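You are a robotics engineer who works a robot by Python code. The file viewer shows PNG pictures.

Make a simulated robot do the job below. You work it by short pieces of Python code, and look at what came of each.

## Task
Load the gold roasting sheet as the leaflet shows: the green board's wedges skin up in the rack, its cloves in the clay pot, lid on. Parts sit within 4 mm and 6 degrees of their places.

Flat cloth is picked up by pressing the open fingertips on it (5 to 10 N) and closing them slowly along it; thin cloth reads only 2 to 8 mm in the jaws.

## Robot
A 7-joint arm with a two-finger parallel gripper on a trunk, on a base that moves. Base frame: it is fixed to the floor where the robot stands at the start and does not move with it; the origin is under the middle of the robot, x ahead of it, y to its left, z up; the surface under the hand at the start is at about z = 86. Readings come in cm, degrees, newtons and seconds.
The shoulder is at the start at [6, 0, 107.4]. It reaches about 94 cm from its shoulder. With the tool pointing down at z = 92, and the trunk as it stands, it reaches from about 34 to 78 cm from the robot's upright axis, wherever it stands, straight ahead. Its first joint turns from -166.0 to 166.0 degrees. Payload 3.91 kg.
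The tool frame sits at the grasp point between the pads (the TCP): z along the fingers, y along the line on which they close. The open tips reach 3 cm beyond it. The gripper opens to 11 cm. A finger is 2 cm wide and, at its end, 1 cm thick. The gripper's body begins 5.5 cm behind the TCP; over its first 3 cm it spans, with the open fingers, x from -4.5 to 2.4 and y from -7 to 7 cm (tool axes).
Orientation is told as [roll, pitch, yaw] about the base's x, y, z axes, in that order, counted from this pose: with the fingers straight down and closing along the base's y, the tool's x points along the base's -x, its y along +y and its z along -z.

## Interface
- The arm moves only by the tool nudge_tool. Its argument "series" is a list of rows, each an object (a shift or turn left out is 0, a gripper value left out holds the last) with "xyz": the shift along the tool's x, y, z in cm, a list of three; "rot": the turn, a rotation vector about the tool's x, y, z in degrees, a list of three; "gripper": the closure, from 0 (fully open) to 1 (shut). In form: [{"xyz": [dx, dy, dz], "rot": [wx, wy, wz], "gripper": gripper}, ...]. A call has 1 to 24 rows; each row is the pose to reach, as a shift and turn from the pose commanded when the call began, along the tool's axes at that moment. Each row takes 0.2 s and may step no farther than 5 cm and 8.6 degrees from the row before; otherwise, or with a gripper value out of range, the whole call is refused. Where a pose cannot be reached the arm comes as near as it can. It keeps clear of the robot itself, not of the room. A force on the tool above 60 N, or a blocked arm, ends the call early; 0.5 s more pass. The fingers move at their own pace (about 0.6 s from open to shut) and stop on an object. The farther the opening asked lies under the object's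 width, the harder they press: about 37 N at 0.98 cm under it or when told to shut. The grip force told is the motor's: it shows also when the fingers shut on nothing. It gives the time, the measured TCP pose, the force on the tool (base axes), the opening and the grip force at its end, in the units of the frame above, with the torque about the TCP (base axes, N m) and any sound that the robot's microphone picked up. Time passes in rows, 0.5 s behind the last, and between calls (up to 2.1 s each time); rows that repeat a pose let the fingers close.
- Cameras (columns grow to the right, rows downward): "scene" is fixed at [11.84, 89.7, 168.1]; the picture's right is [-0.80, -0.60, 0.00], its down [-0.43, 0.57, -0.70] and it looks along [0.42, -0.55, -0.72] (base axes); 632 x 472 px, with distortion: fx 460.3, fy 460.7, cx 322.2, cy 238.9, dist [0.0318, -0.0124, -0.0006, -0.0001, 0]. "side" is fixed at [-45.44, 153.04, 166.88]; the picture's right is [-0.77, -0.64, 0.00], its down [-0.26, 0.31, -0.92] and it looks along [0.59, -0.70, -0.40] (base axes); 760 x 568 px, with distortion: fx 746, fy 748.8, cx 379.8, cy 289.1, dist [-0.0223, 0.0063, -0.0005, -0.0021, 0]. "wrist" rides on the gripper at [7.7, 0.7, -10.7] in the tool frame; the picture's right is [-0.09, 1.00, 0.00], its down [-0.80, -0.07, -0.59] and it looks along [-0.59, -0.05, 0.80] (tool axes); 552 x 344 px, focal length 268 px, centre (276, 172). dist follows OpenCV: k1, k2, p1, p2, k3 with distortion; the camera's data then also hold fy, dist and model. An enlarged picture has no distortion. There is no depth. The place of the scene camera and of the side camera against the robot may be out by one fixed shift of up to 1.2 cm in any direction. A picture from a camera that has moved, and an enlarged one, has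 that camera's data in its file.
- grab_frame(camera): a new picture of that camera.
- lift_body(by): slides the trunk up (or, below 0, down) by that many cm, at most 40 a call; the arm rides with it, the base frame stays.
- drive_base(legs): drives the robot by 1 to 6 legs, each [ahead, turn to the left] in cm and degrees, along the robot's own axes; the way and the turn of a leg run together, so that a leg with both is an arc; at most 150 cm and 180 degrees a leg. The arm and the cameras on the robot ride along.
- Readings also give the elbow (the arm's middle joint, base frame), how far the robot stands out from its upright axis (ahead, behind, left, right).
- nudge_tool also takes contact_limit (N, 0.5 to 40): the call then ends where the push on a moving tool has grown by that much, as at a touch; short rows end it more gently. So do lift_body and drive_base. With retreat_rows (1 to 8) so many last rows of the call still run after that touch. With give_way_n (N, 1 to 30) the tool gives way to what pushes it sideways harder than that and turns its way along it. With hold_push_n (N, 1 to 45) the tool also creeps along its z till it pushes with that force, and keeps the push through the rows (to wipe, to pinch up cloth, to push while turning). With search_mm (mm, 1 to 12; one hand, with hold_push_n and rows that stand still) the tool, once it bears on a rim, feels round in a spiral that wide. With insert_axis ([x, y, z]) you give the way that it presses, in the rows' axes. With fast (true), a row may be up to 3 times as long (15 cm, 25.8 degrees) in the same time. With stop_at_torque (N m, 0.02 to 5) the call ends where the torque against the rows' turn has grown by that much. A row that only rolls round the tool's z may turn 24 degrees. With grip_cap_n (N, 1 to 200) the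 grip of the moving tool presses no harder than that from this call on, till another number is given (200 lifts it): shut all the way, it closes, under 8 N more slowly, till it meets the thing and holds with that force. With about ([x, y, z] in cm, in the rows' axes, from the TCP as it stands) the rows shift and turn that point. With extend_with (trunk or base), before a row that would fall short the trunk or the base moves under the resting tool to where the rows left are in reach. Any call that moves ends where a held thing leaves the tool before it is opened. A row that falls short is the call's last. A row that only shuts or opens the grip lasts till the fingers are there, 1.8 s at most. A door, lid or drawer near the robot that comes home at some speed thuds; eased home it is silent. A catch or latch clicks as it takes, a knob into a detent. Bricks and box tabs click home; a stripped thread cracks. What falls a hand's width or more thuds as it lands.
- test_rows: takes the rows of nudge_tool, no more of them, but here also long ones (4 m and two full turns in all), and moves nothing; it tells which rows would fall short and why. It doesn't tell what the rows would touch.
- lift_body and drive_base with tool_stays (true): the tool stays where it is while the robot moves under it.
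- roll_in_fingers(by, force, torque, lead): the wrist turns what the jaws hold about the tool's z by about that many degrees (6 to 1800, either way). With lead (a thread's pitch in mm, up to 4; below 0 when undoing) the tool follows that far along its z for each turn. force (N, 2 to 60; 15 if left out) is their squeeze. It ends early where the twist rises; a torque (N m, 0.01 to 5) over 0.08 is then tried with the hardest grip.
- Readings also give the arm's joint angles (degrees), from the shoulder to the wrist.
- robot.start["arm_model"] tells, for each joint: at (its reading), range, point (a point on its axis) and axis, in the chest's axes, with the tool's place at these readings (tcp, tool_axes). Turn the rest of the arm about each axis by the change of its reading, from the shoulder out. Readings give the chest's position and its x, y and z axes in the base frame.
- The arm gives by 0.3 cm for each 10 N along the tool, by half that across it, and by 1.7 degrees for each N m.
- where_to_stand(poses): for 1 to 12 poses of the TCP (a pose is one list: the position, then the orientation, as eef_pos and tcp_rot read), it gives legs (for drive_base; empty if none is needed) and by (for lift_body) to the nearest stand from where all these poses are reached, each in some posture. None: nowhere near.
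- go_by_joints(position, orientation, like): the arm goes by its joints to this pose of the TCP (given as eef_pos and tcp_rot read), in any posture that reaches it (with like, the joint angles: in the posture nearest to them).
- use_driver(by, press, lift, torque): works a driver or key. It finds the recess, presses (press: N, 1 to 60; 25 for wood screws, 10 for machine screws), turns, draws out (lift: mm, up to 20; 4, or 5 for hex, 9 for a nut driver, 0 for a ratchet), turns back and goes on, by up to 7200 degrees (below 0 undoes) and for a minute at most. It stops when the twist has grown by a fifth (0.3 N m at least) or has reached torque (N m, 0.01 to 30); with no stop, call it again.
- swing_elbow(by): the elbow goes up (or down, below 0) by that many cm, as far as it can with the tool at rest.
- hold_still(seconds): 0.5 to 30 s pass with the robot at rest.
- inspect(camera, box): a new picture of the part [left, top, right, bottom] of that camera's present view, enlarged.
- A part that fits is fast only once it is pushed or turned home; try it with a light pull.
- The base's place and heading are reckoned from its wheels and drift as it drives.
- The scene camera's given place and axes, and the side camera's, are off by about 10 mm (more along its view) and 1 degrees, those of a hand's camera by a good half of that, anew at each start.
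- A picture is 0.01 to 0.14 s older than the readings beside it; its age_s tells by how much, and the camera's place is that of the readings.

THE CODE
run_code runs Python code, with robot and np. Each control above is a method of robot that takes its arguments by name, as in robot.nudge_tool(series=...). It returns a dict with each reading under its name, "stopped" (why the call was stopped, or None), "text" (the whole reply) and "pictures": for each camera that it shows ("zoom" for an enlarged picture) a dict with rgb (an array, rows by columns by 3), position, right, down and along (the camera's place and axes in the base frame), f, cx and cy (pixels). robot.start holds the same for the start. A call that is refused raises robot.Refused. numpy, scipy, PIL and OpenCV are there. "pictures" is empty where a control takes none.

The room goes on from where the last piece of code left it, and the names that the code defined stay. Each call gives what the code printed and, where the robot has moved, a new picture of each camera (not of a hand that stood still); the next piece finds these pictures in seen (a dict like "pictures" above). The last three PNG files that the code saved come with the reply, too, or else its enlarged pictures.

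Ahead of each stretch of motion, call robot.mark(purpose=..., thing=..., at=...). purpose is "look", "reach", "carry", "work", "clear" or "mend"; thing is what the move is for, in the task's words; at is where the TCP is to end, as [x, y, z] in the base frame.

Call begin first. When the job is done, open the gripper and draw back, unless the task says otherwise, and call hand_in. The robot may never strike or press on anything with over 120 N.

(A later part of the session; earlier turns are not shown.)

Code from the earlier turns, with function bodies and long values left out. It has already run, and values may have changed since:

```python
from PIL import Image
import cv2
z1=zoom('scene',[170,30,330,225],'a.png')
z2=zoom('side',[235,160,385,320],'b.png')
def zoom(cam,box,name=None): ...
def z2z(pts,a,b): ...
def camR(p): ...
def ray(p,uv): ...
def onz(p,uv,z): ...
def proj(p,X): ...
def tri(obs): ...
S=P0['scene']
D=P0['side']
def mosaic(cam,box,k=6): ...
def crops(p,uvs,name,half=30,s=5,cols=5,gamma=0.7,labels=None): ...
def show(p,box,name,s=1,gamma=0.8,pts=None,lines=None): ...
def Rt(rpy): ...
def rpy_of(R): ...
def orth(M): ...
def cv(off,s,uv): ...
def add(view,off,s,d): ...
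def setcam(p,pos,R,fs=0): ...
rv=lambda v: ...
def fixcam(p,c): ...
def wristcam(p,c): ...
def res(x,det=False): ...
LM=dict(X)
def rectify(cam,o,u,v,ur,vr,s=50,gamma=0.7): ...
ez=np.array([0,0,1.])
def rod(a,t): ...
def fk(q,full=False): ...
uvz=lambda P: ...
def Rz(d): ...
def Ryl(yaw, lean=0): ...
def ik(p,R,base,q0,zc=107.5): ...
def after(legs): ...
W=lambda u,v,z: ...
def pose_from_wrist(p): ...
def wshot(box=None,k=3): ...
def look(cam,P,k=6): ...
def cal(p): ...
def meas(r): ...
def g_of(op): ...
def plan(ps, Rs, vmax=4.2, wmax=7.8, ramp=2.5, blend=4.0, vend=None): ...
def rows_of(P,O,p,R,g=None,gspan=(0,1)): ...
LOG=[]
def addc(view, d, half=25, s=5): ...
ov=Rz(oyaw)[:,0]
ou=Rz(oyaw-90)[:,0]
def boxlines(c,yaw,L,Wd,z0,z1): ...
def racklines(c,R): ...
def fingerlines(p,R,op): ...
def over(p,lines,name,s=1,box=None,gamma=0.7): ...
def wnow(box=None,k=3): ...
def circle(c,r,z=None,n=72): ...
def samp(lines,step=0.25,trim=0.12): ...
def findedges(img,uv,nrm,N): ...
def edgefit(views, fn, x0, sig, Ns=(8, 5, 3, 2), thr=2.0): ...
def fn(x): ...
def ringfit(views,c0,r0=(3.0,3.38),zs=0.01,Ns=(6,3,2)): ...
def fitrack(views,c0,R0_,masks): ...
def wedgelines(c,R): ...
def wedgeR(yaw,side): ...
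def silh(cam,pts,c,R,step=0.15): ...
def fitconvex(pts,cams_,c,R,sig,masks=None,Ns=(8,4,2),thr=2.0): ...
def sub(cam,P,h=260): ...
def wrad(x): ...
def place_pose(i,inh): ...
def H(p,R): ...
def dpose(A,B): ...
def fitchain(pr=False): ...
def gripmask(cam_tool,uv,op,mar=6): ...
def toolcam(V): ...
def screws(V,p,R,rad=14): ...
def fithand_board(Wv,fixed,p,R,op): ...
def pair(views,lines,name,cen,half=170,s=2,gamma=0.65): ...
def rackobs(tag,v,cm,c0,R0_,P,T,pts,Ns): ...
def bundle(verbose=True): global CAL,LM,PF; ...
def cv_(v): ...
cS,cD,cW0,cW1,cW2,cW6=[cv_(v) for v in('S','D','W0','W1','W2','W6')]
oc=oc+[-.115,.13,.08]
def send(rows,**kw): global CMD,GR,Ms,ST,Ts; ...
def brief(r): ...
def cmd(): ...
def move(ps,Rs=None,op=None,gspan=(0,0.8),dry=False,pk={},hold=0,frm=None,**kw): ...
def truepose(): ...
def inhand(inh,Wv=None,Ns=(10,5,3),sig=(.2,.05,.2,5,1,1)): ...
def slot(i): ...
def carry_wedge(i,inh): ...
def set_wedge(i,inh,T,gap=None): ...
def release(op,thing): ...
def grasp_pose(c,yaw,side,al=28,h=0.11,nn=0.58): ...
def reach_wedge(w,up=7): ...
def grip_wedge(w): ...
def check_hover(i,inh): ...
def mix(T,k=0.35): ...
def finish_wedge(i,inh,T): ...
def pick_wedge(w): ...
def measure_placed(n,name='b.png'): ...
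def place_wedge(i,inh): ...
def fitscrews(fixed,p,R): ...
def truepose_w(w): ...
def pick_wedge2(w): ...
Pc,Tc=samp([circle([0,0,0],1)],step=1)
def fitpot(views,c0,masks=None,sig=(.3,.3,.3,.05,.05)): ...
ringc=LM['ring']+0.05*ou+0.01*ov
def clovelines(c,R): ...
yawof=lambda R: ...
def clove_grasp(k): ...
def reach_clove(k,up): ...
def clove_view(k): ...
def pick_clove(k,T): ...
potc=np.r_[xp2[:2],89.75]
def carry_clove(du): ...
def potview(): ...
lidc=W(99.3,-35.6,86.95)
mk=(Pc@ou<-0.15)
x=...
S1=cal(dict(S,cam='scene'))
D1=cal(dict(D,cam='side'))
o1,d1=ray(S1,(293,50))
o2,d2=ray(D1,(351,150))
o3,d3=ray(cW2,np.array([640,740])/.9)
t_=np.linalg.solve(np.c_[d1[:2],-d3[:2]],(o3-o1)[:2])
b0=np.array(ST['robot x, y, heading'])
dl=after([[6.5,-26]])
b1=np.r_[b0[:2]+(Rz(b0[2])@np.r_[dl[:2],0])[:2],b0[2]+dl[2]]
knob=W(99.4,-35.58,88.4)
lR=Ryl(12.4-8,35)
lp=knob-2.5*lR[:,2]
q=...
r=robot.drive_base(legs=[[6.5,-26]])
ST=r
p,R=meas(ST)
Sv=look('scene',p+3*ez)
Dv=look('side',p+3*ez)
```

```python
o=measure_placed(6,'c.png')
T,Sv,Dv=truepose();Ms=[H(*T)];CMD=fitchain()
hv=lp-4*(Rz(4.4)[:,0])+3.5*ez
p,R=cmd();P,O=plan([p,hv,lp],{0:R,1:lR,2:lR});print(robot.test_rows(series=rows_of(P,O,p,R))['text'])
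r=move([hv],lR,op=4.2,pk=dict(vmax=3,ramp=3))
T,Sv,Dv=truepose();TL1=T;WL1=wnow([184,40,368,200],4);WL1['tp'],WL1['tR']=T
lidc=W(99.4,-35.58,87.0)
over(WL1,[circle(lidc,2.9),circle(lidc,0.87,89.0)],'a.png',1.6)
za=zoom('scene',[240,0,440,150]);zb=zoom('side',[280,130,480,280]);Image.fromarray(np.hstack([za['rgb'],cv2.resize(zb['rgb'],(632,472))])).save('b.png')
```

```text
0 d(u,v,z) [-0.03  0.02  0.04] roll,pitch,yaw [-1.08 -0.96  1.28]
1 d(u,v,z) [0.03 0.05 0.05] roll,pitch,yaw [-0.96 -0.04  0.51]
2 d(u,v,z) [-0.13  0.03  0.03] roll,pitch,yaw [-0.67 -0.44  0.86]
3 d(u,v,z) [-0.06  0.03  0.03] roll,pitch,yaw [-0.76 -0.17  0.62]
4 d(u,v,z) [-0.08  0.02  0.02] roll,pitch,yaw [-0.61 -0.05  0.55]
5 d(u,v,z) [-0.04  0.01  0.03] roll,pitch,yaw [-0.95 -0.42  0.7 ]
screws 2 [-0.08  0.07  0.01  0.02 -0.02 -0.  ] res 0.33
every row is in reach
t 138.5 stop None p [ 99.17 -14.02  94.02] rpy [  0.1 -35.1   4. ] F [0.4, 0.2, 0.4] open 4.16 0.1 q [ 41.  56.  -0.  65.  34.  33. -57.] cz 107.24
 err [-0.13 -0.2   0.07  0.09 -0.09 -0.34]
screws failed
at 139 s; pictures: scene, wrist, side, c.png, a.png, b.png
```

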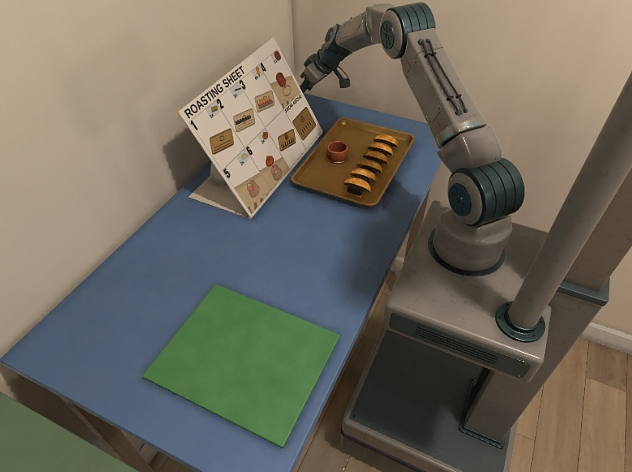

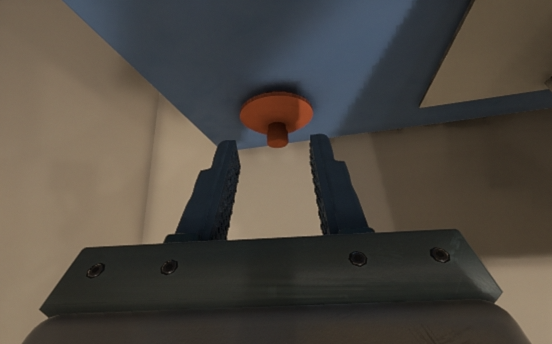

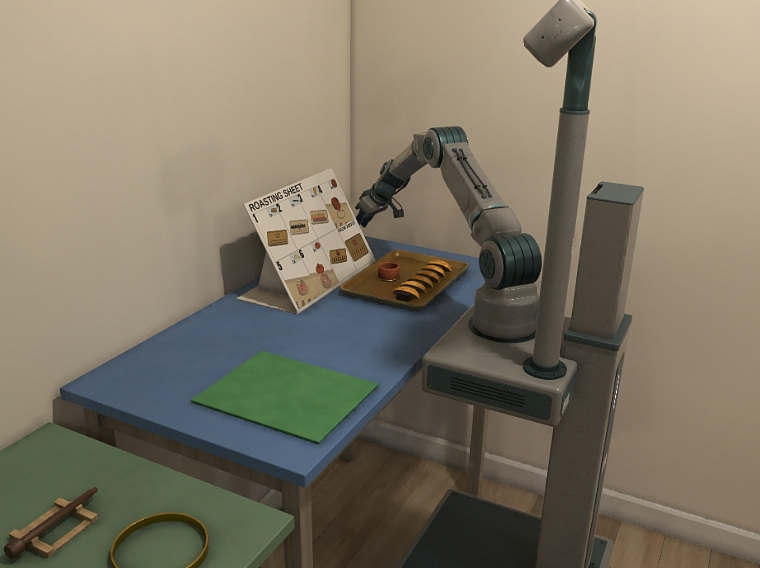

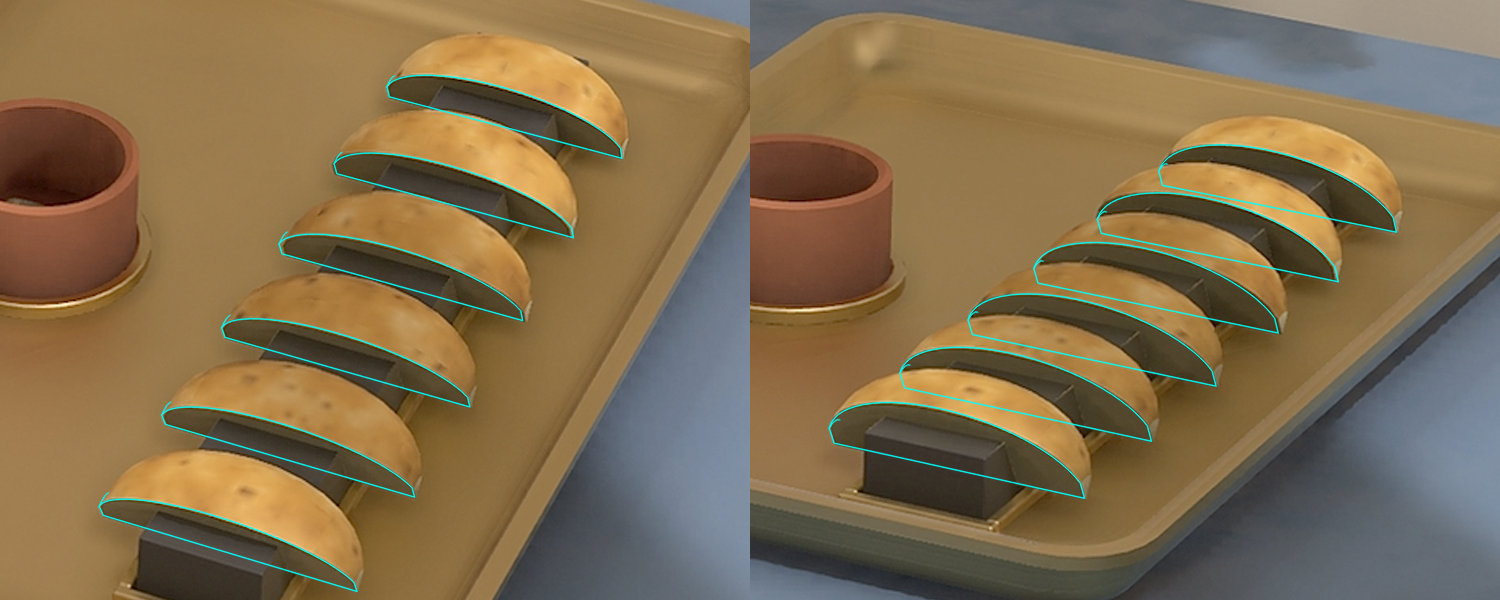

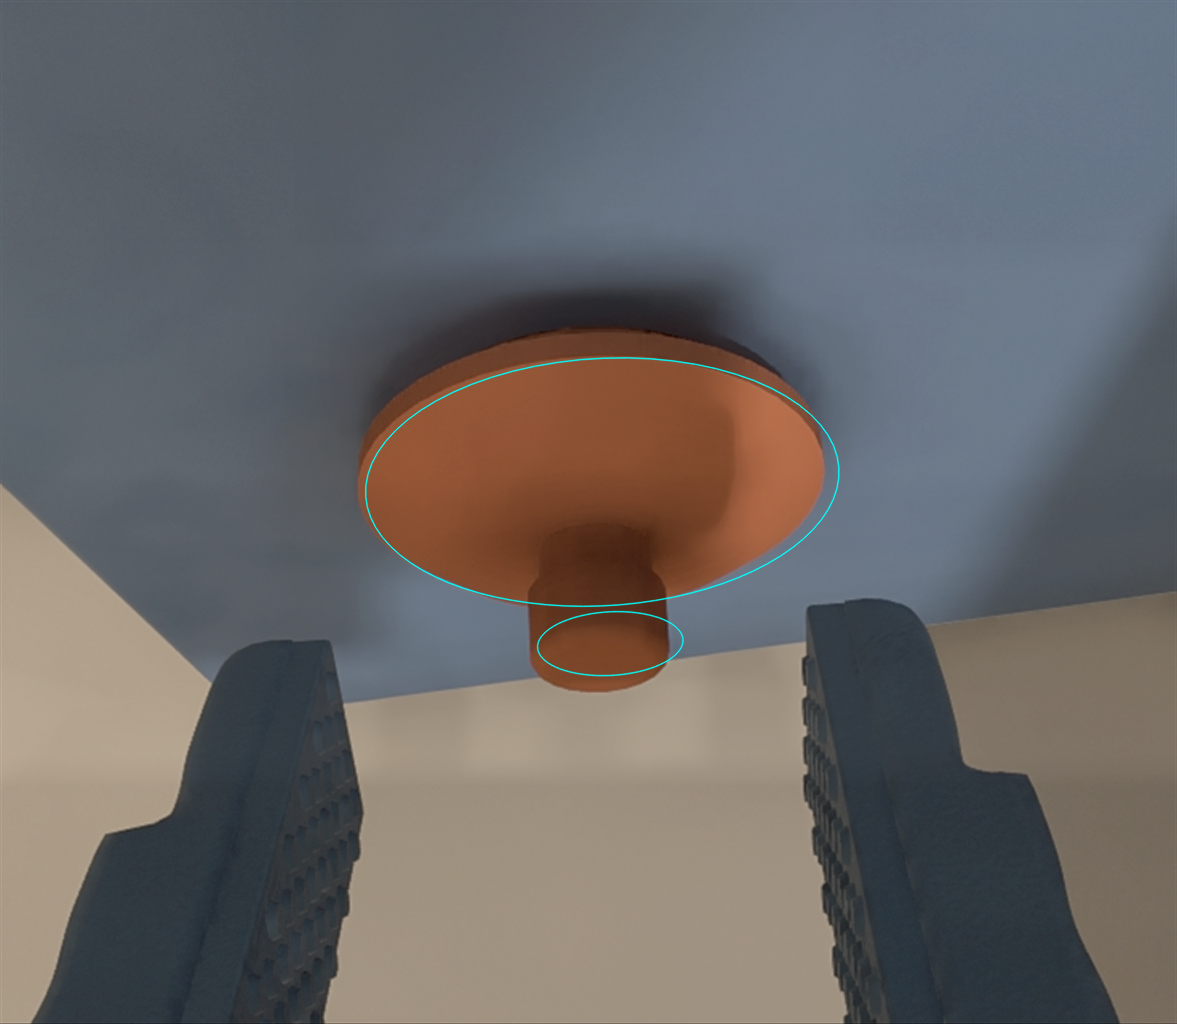

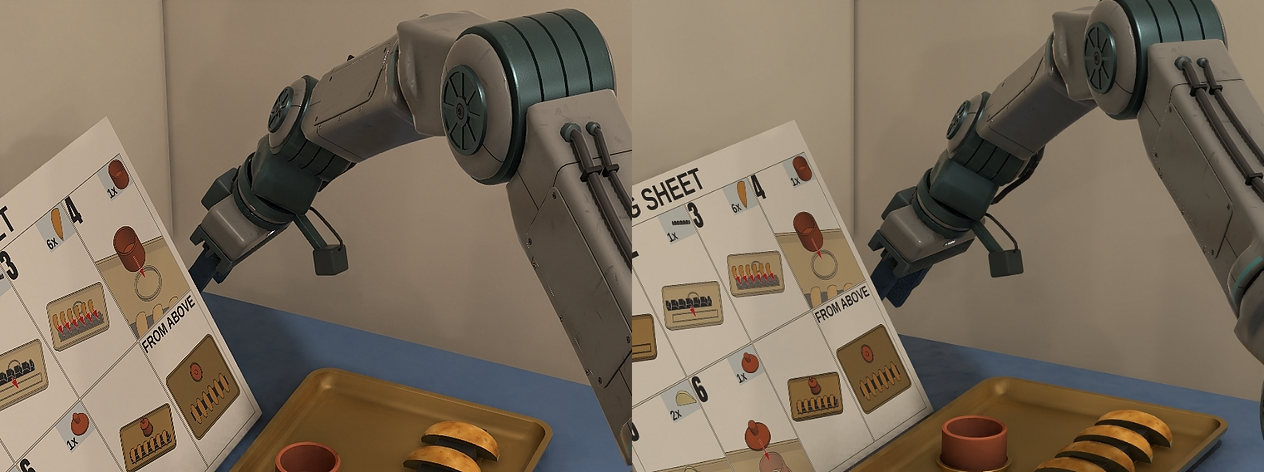

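```python
fw=Rz(4.4)[:,0];sd=Rz(4.4)[:,1]
def fitlid(V,c0,op=None,Ns=(8,4,2),sig=(.3,.3,.3)):
    cm=cal(V);tc=toolcam(V)
    parts=[(2.9,0,Pc@fw<0.85),(2.9,LID['t'],Pc@fw<-0.3),(LID['kr'],LID['kh'],Pc@fw>0.1)]
    P=np.vstack([Pc[m]*r_+dz*ez for r_,dz,m in parts]);T_=np.vstack([Tc[m] for _,_,m in parts])
    ok=gripmask(tc,proj(cm,P+c0),ST['opening'] if op is None else op,8);P,T_=P[ok],T_[ok]
    return edgefit([cm],lambda x:[(cm,P+x,T_)],c0,np.array(sig),Ns=Ns,thr=1.0)
cm=cal(WL1);m1=Pc@fw<0.85;m2=Pc@fw<-0.3;m3=Pc@fw>0.1
def fn(x): return [(cm,np.vstack([Pc[m1]*2.9,Pc[m2]*2.9+x[3]*ez,Pc[m3]*x[5]+x[4]*ez])+x[:3],np.vstack([Tc[m1],Tc[m2],Tc[m3]]))]
x=edgefit([cm],fn,np.r_[lidc-0.14*sd,-0.4,2.2,0.84],np.array([.5,.5,.5,.1,.3,.1]),Ns=(6,3,2),thr=1.0)
LID=dict(t=x[3],kh=x[4],kr=x[5]);lid1=x[:3];print(uvz(lid1),'cmd-meas',dpose(CMD,H(*TL1)))
def lidlines(c): return [circle(c,2.9),circle(c,2.9,c[2]+LID['t']),circle(c,LID['kr'],c[2]+LID['kh'])]
over(WL1,lidlines(lid1)+[circle(lid1,0.7,lid1[2]+0.7),circle(lid1,0.85,lid1[2]+1.4),circle(lid1,2.35,lid1[2]-0.8)],'a.png',3,[200,170,540,460],0.55)
pair([Sv,Dv],[np.array([TL1[0]+TL1[1]@LM['T_s1'],TL1[0]+TL1[1]@LM['T_s4']])]+fingerlines(*TL1,4.16),'b.png',TL1[0]+3*ez,120,3,0.5)
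```

```text
fit [104.98 -13.53  86.79  -0.31   2.35   0.78] n [123] med 0.17
[ 99.62 -35.76  86.79] cmd-meas [ 0.08  0.04 -0.02 -0.05  0.04  0.12]
at 139 s; pictures: a.png, b.png
```

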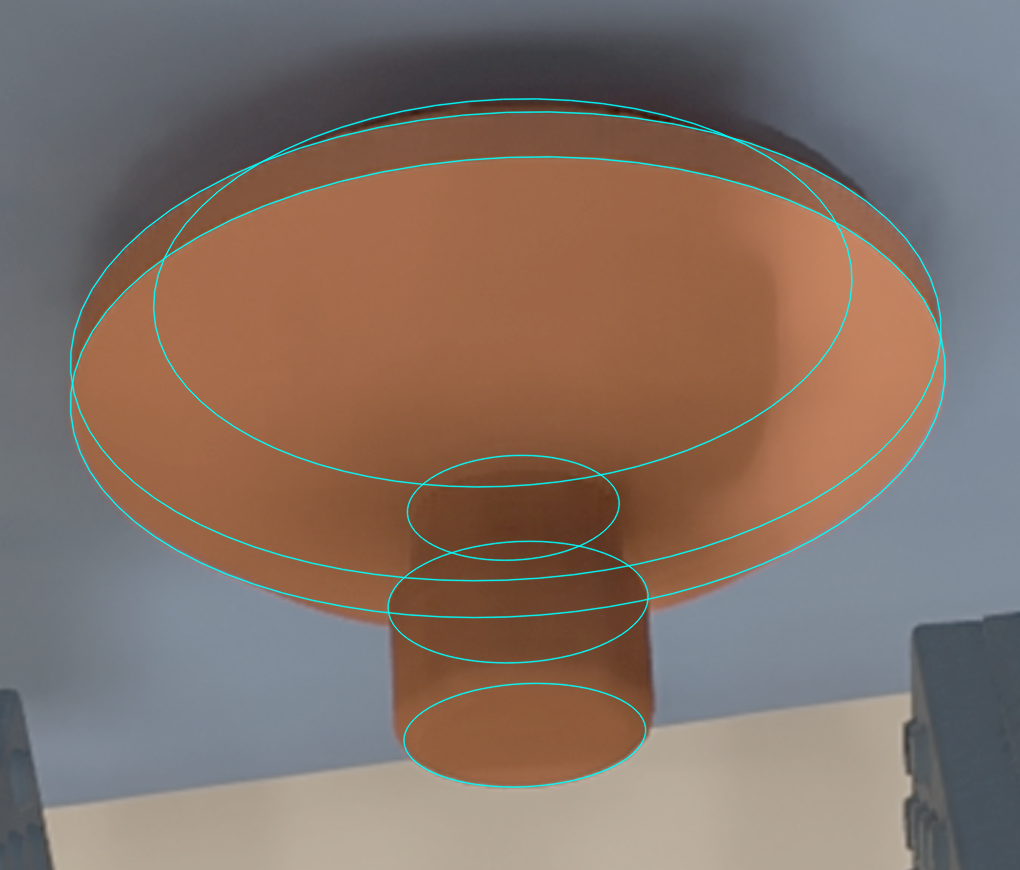

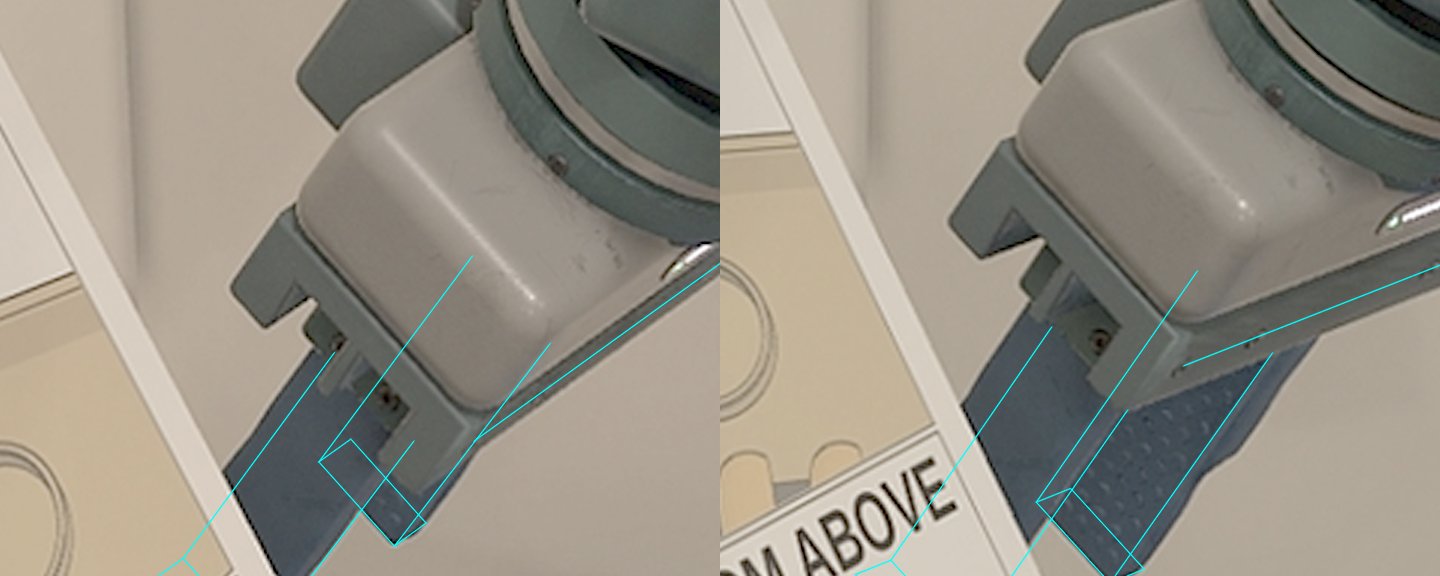

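```python
lp=lid1+1.55*ez+0.4*fw-3*lR[:,2]
robot.mark(purpose="reach",thing="lid",at=lp.tolist())
r=move([lp-1.8*lR[:,2],lp],{1:lR,2:lR},frm=mix(TL1,0.5),op=3.3,gspan=(0,0.7),pk=dict(vmax=1.2,ramp=2.5,blend=1))
WL2=wnow([184,60,368,200],4);p,R=meas(ST);lid2=fitlid(WL2,lid1)
tipc=p+3*R[:,2]-lid2;print('tip rel lid',tipc@fw,tipc@sd,tipc[2])
assert abs(tipc@sd)<0.35 and abs(tipc[2]-1.55)<0.3 and abs(tipc@fw-0.4)<0.4
r=send([{'gripper':1.0}],grip_cap_n=25)
WL3=wnow([184,60,368,200],4);p,R=meas(ST);lid3=fitlid(WL3,lid2+(tipc@sd)*sd)
lid_in=R.T@(lid3-p);print(lid_in);Rgr=cmd()[1]
over(WL3,lidlines(lid3),'a.png',1.6)
```

```text
t 140.6 stop None p [103.82 -13.62  90.78] rpy [  0.1 -35.    4.6] F [-0.3, -0.6, -0.2] open 3.25 0.0 q [ 38.  66.  -3.  49.  33.  38. -52.] cz 107.24
 err [ 0.16  0.01 -0.02  0.08  0.01  0.26]
fit [105.06 -13.48  86.69] n [94] med 0.74
tip rel lid 0.473384373769844 -0.02845112272651935 1.6303786831485922
t 141.8 stop None p [103.87 -13.58  90.82] rpy [  0.1 -35.    4.6] F [-0.05, 0.06, 0.33] open 1.58 22.7 q [ 38.  66.  -3.  49.  33.  38. -52.] cz 107.24
fit [105.17 -13.47  86.65] n [90] med 0.62
[ 1.32 -0.    4.16]
at 142 s; pictures: scene, wrist, side, a.png
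```

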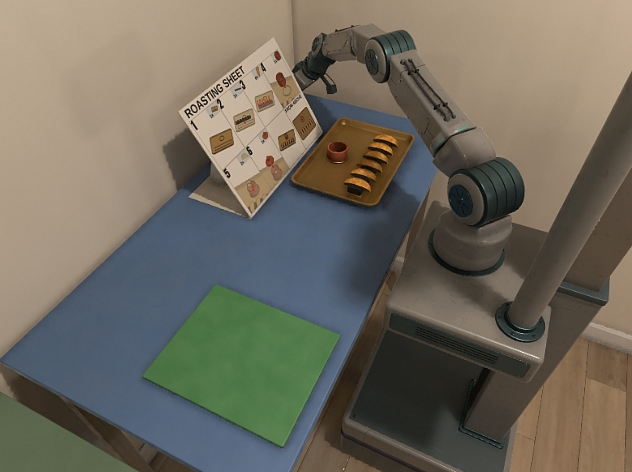

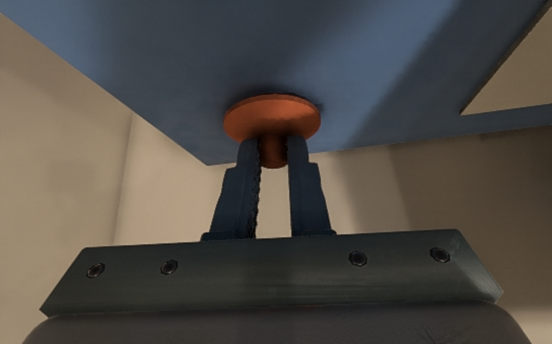

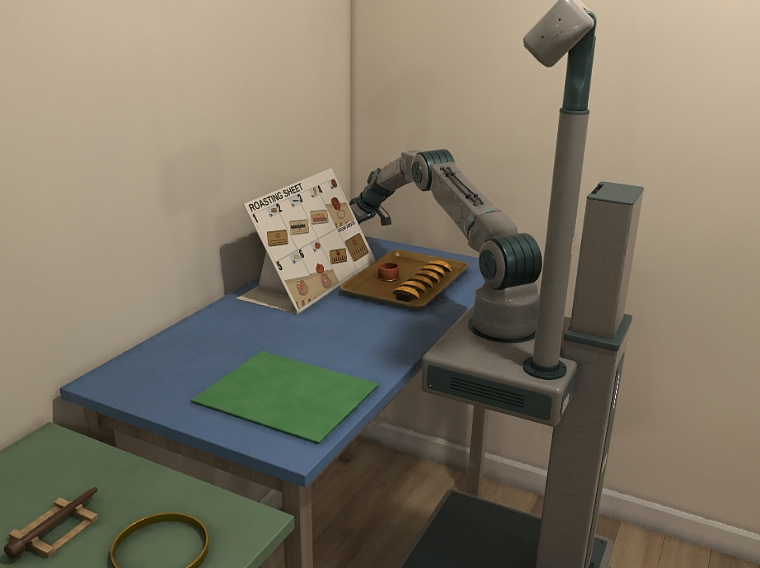

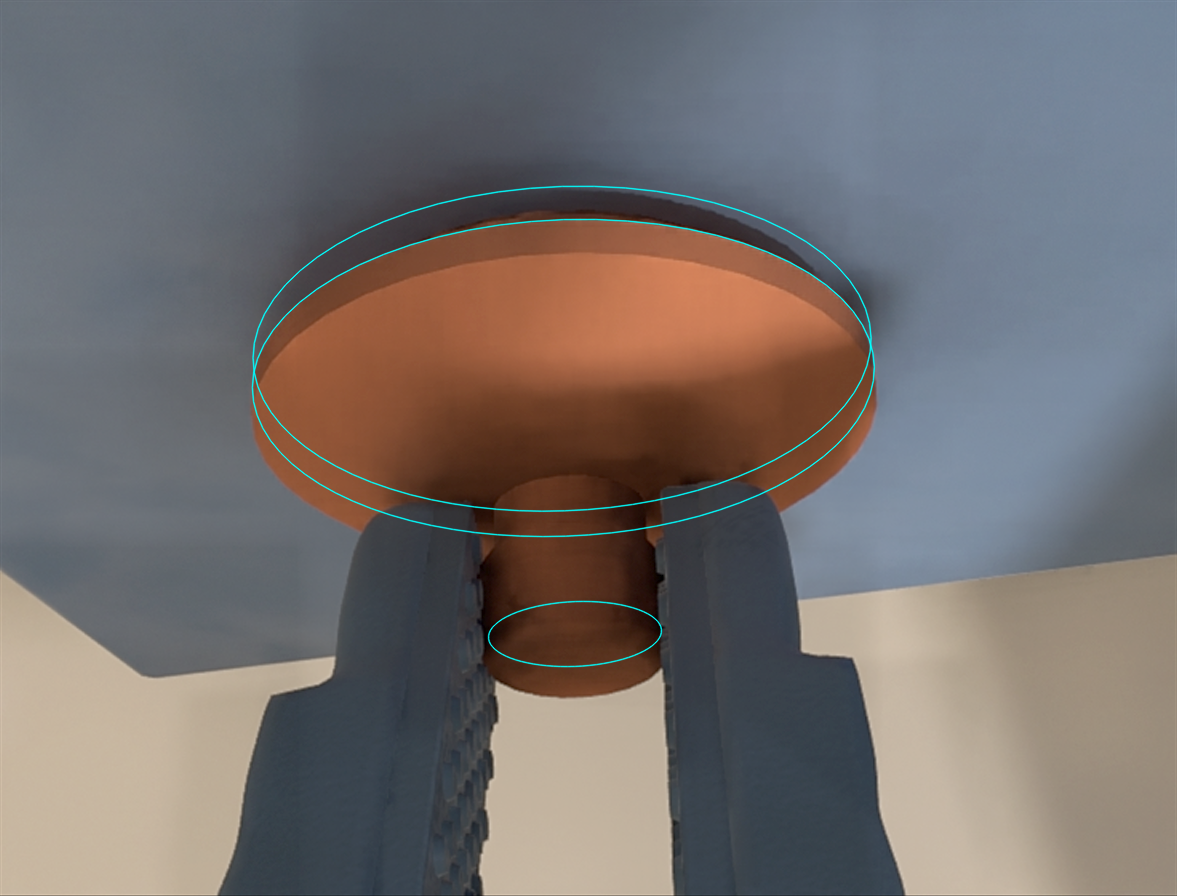

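```python
lid3=fitlid(WL3,lid3+0.3*ez,Ns=(5,3,2));p,R=meas(ST);lid_in=R.T@(lid3-p);print(lid_in)
p,R=cmd();off=-R@lid_in;seat=potc+0.31*ez
path=[p+5*ez-1.2*fw,W(79,-34,93.3)+off,seat+3.3*ez+off,seat+0.9*ez+off];pk_=dict(vmax=3.2,ramp=3.5,blend=[2.5,7,2])
P,O=plan([p]+path,{0:R,4:R},**pk_);tt=robot.test_rows(series=rows_of(P,O,p,R))['text'];print(len(P),tt)
assert tt.startswith('every row')
robot.mark(purpose="carry",thing="lid",at=(seat+off).tolist())
r=move(path,R,pk=pk_)
p,R=meas(ST);Sv=look('scene',p);Dv=look('side',p);WL4=wnow([184,30,368,200],4)
lid4=fitlid(WL4,p+R@lid_in,Ns=(5,3,2));print('in hand',R.T@(lid4-p))
over(WL4,lidlines(lid4)+[circle(potc,2.9),circle(ringc,3.42,86.72)],'a.png',1.6,[100,0,640,560])
pair([Sv,Dv],lidlines(lid4)[:2]+[circle(potc,2.9)],'b.png',potc,110,3.4)
```

```text
fit [105.18 -13.47  86.95] n [100] med 0.21
[ 1.14 -0.    3.92]
18 every row is in reach
t 145.9 stop None p [74.39  1.49 94.83] rpy [  0.1 -35.    4.6] F [0.5, -0.6, 0.3] open 1.57 22.2 q [ 84.  33.  54. 132.  61.  -8. -97.] cz 107.29
 err [ 0.01  0.05  0.    0.07 -0.01  0.12]
fit [75.7   1.6  90.97] n [98] med 0.25
in hand [ 1.14 -0.    3.92]
at 146 s; pictures: scene, wrist, side, a.png, b.png
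```

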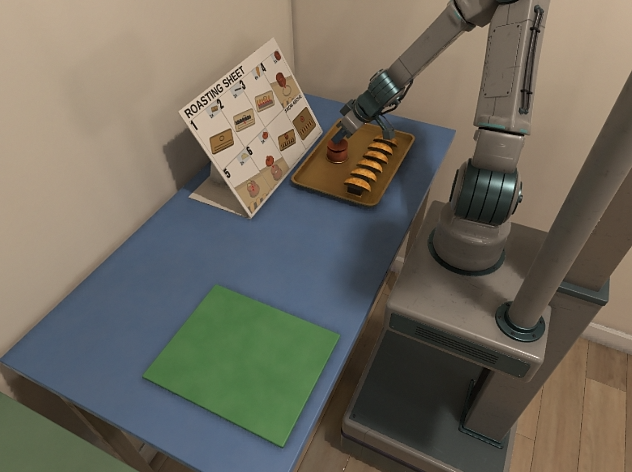

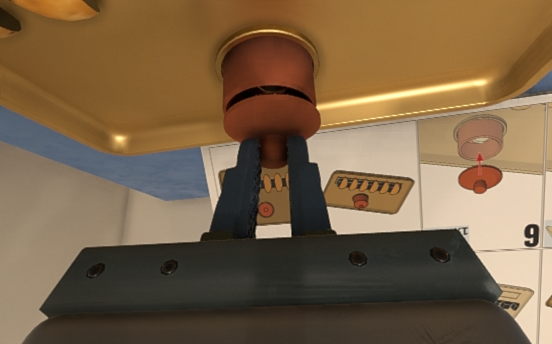

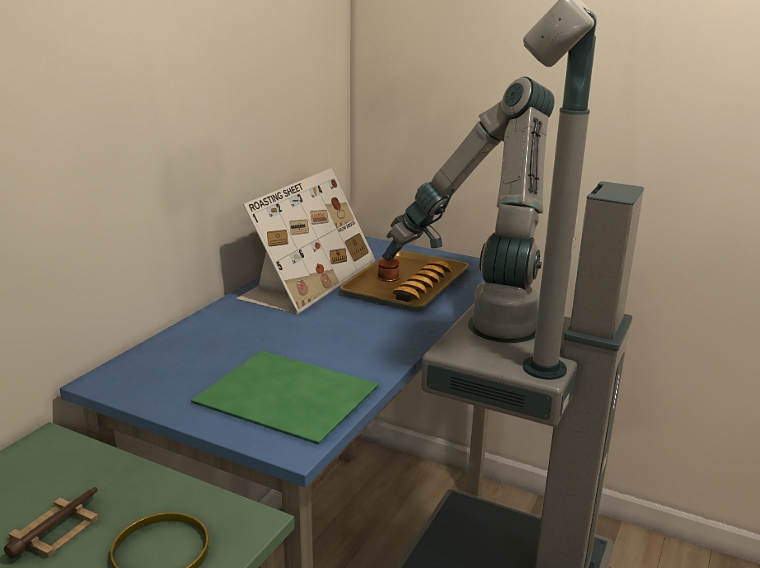

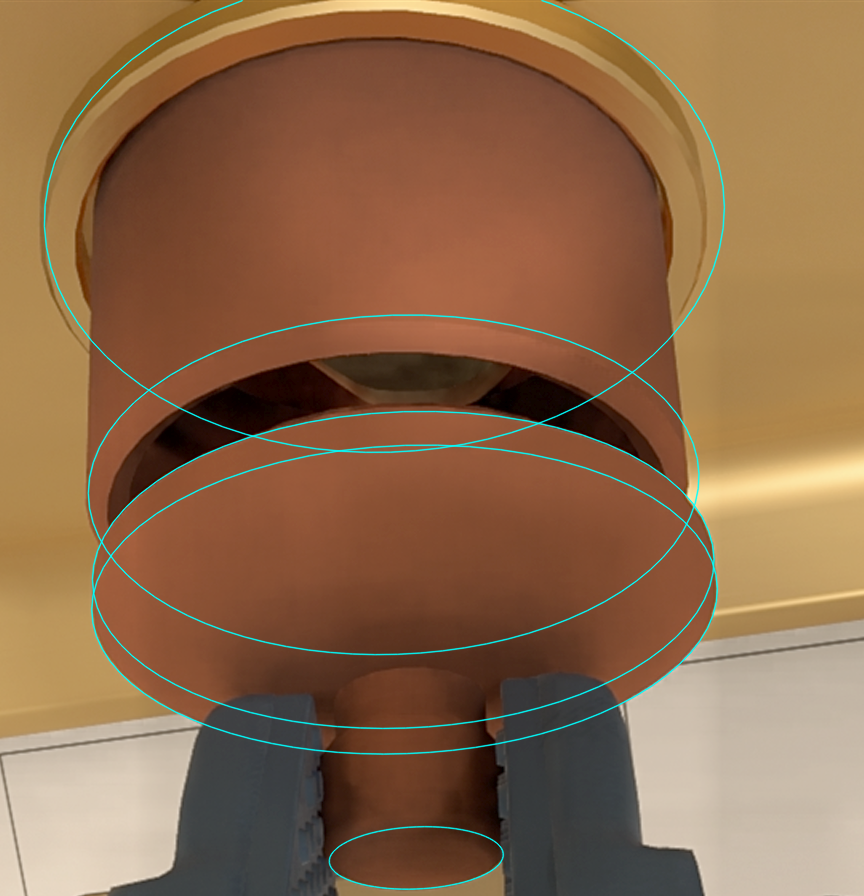

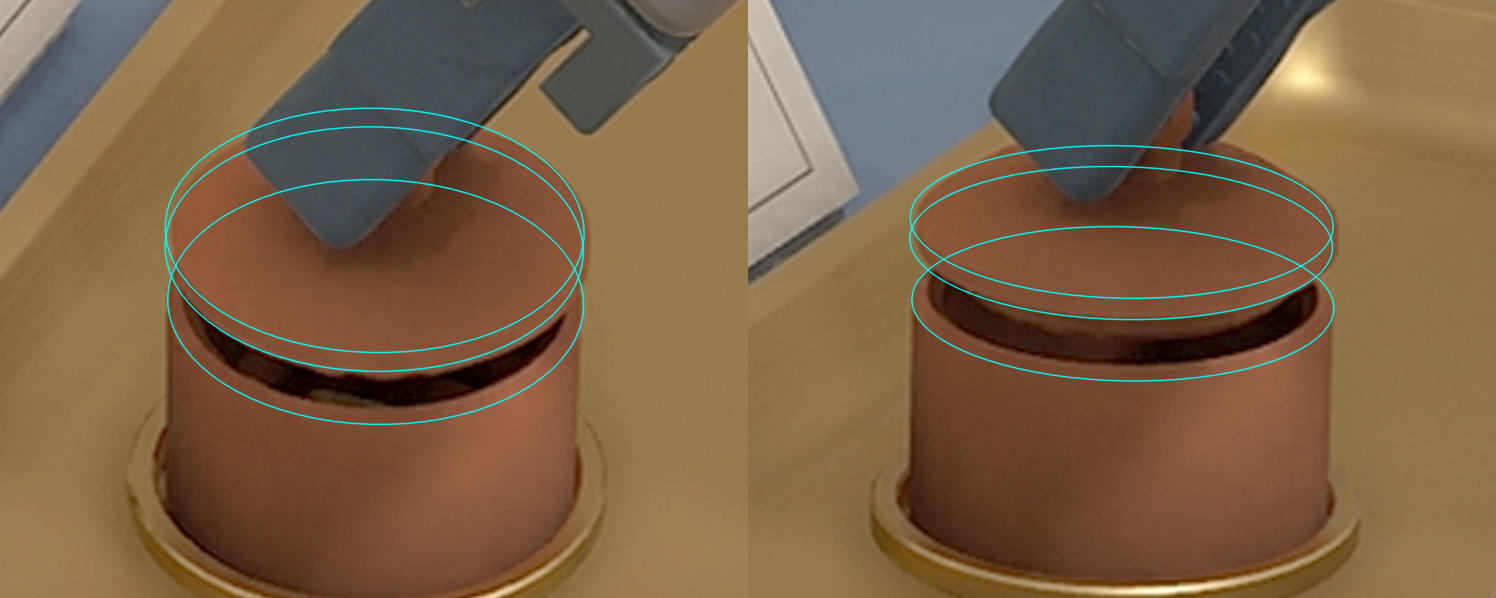

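```python
p,R=cmd();d=0.04*ou-0.07*ov
r=move([p+d-0.35*ez,p+d-1.08*ez],R,pk=dict(vmax=0.3,ramp=1.5,blend=0.2),contact_limit=9)
p,R=meas(ST);Sv=look('scene',p);Dv=look('side',p);WL5=wnow([184,30,368,200],4)
lid5=fitlid(WL5,p+R@lid_in,Ns=(5,3,2));print('in hand',R.T@(lid5-p))
over(WL5,[],'a.png',1.6,[100,0,640,560])
pair([Sv,Dv],[],'b.png',potc,110,3.4)
```

```text
t 147.4 stop None p [74.38  1.28 93.93] rpy [ -0.  -35.    4.6] F [-0.8, -1.2, 5.7] open 1.57 22.1 q [ 84.  36.  55. 132.  59. -11. -96.] cz 107.54
 err [-0.05 -0.11  0.18 -0.03 -0.01  0.03]
fit [75.7   1.38 90.06] n [88] med 0.27
in hand [ 1.14 -0.    3.92]
at 147 s; pictures: scene, wrist, side, a.png, b.png
```

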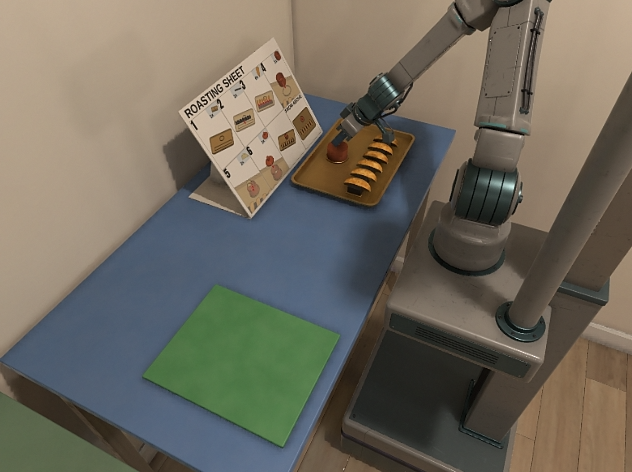

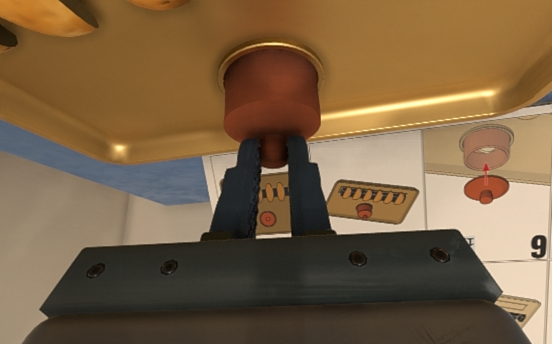

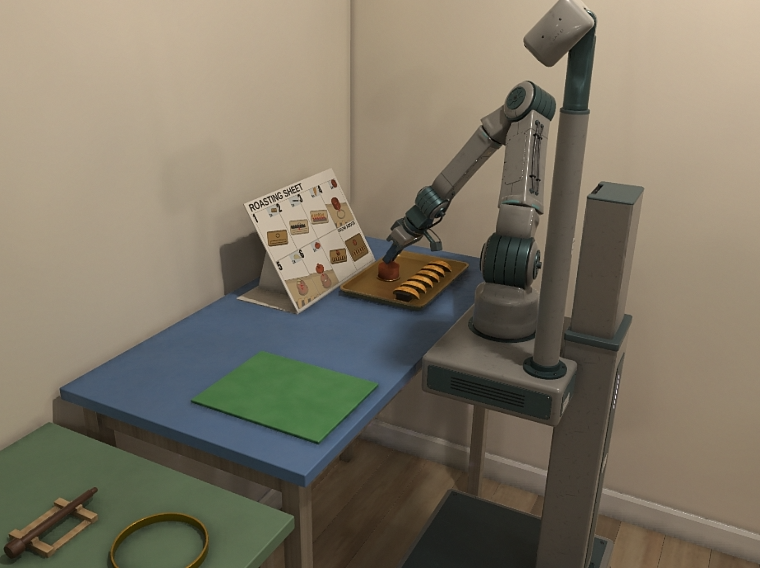

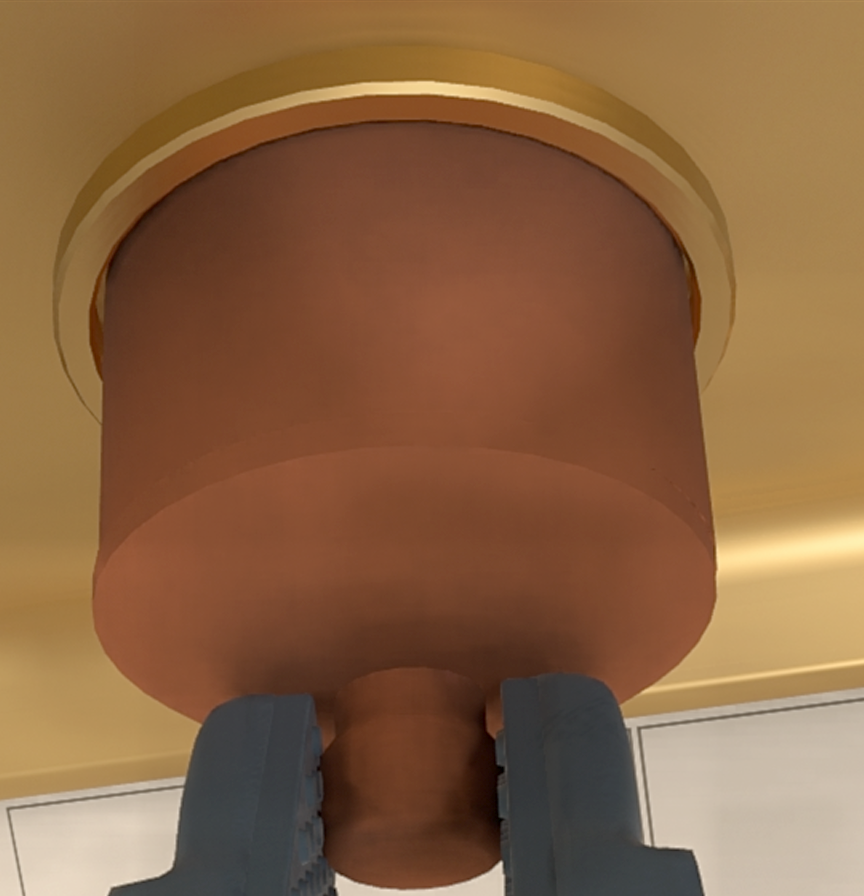

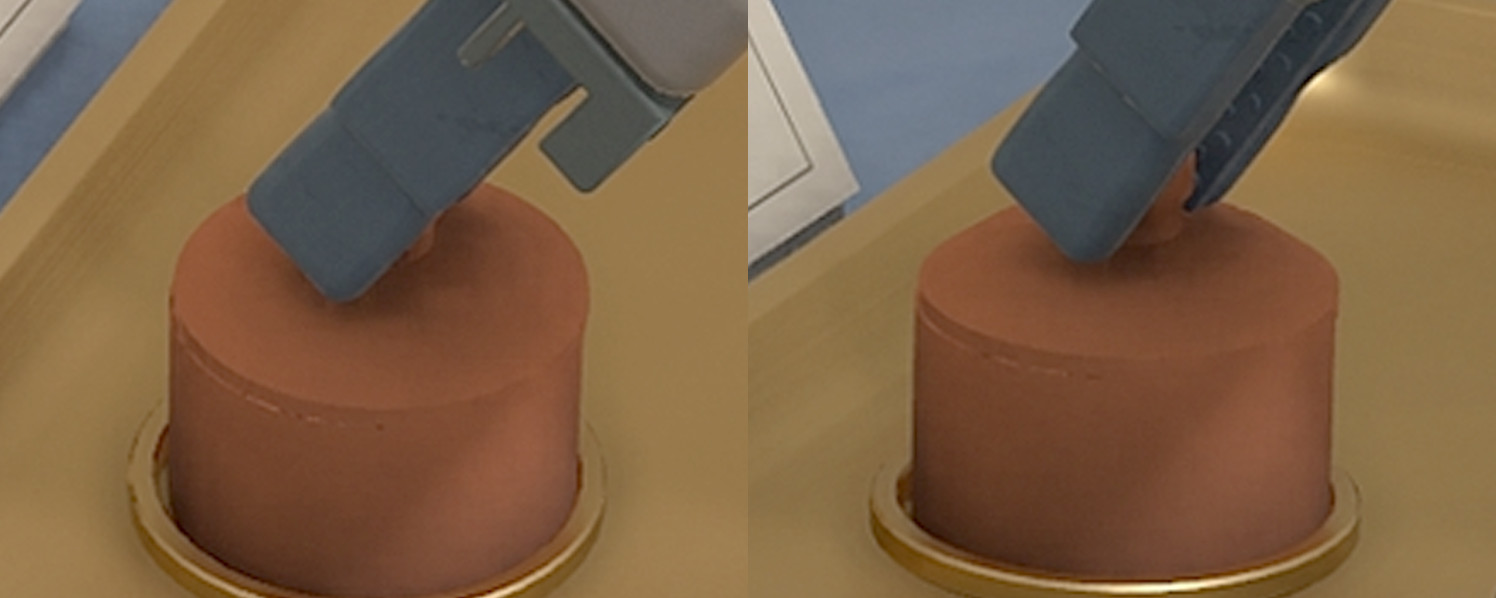

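```python
p,R=cmd()
robot.mark(purpose="clear",thing="lid",at=(p+15*ez).tolist())
r=send([{'xyz':(R.T@(0.18*ez)).tolist(),'gripper':1.0},{'xyz':(R.T@(0.18*ez)).tolist(),'gripper':g_of(4.5)}])
assert r['opening']>3.5
p,R=cmd()
r=move([p+15*ez],R,op=11,gspan=(0.2,1),pk=dict(vmax=3,ramp=3))
Sv=look('scene',(potc+oc)/2,4.5);Dv=look('side',(potc+oc)/2,5)
Image.fromarray(np.hstack([cv2.resize(Sv['rgb'],(760,568),interpolation=cv2.INTER_CUBIC),Dv['rgb']])).save('a.png')
pair([look('scene',potc),look('side',potc)],[],'b.png',potc,130,2.8)
o=measure_placed(6,'c.png')
# anything else moved?
now=robot.grab_frame(camera='side')['pictures']['side']['rgb'].astype(float);was=D['rgb'].astype(float)
now*=np.median(was[350:450,60:200].reshape(-1,3),0)/np.median(now[350:450,60:200].reshape(-1,3),0)
Image.fromarray((abs(now-was)*3).clip(0,255).astype('u1')[140:568,0:560]).resize((1120,856)).save('c.png')
```

```text
t 148.2 stop None p [74.4   1.26 93.76] rpy [  0.1 -35.1   4.6] F [0.2, 0.5, 1.1] open 4.47 0.1 q [ 85.  36.  55. 132.  58. -11. -96.] cz 107.52
t 150.2 stop None p [ 74.43   1.43 108.84] rpy [ -0.  -34.9   4.6] F [0.1, -0.1, 1.6] open 11.01 0.1 q [ 54.   5.  16. 124.  39.  24. -62.] cz 107.52
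 err [ 0.02  0.09 -0.09 -0.04  0.1  -0.01]
0 d(u,v,z) [-0.03  0.02  0.04] roll,pitch,yaw [-1.12 -0.96  1.27]
1 d(u,v,z) [0.04 0.03 0.05] roll,pitch,yaw [-1.14 -0.41  0.82]
2 d(u,v,z) [-0.09  0.03  0.03] roll,pitch,yaw [-0.65  2.01 -1.47]
3 d(u,v,z) [-0.03 -0.    0.02] roll,pitch,yaw [-0.94 -0.72  1.06]
4 d(u,v,z) [-0.04 -0.02  0.01] roll,pitch,yaw [-0.91 -0.74  1.06]
5 d(u,v,z) [-0.05  0.03  0.04] roll,pitch,yaw [-0.81 -0.2   0.58]
at 150 s; pictures: scene, wrist, side, a.png, b.png, c.png
```

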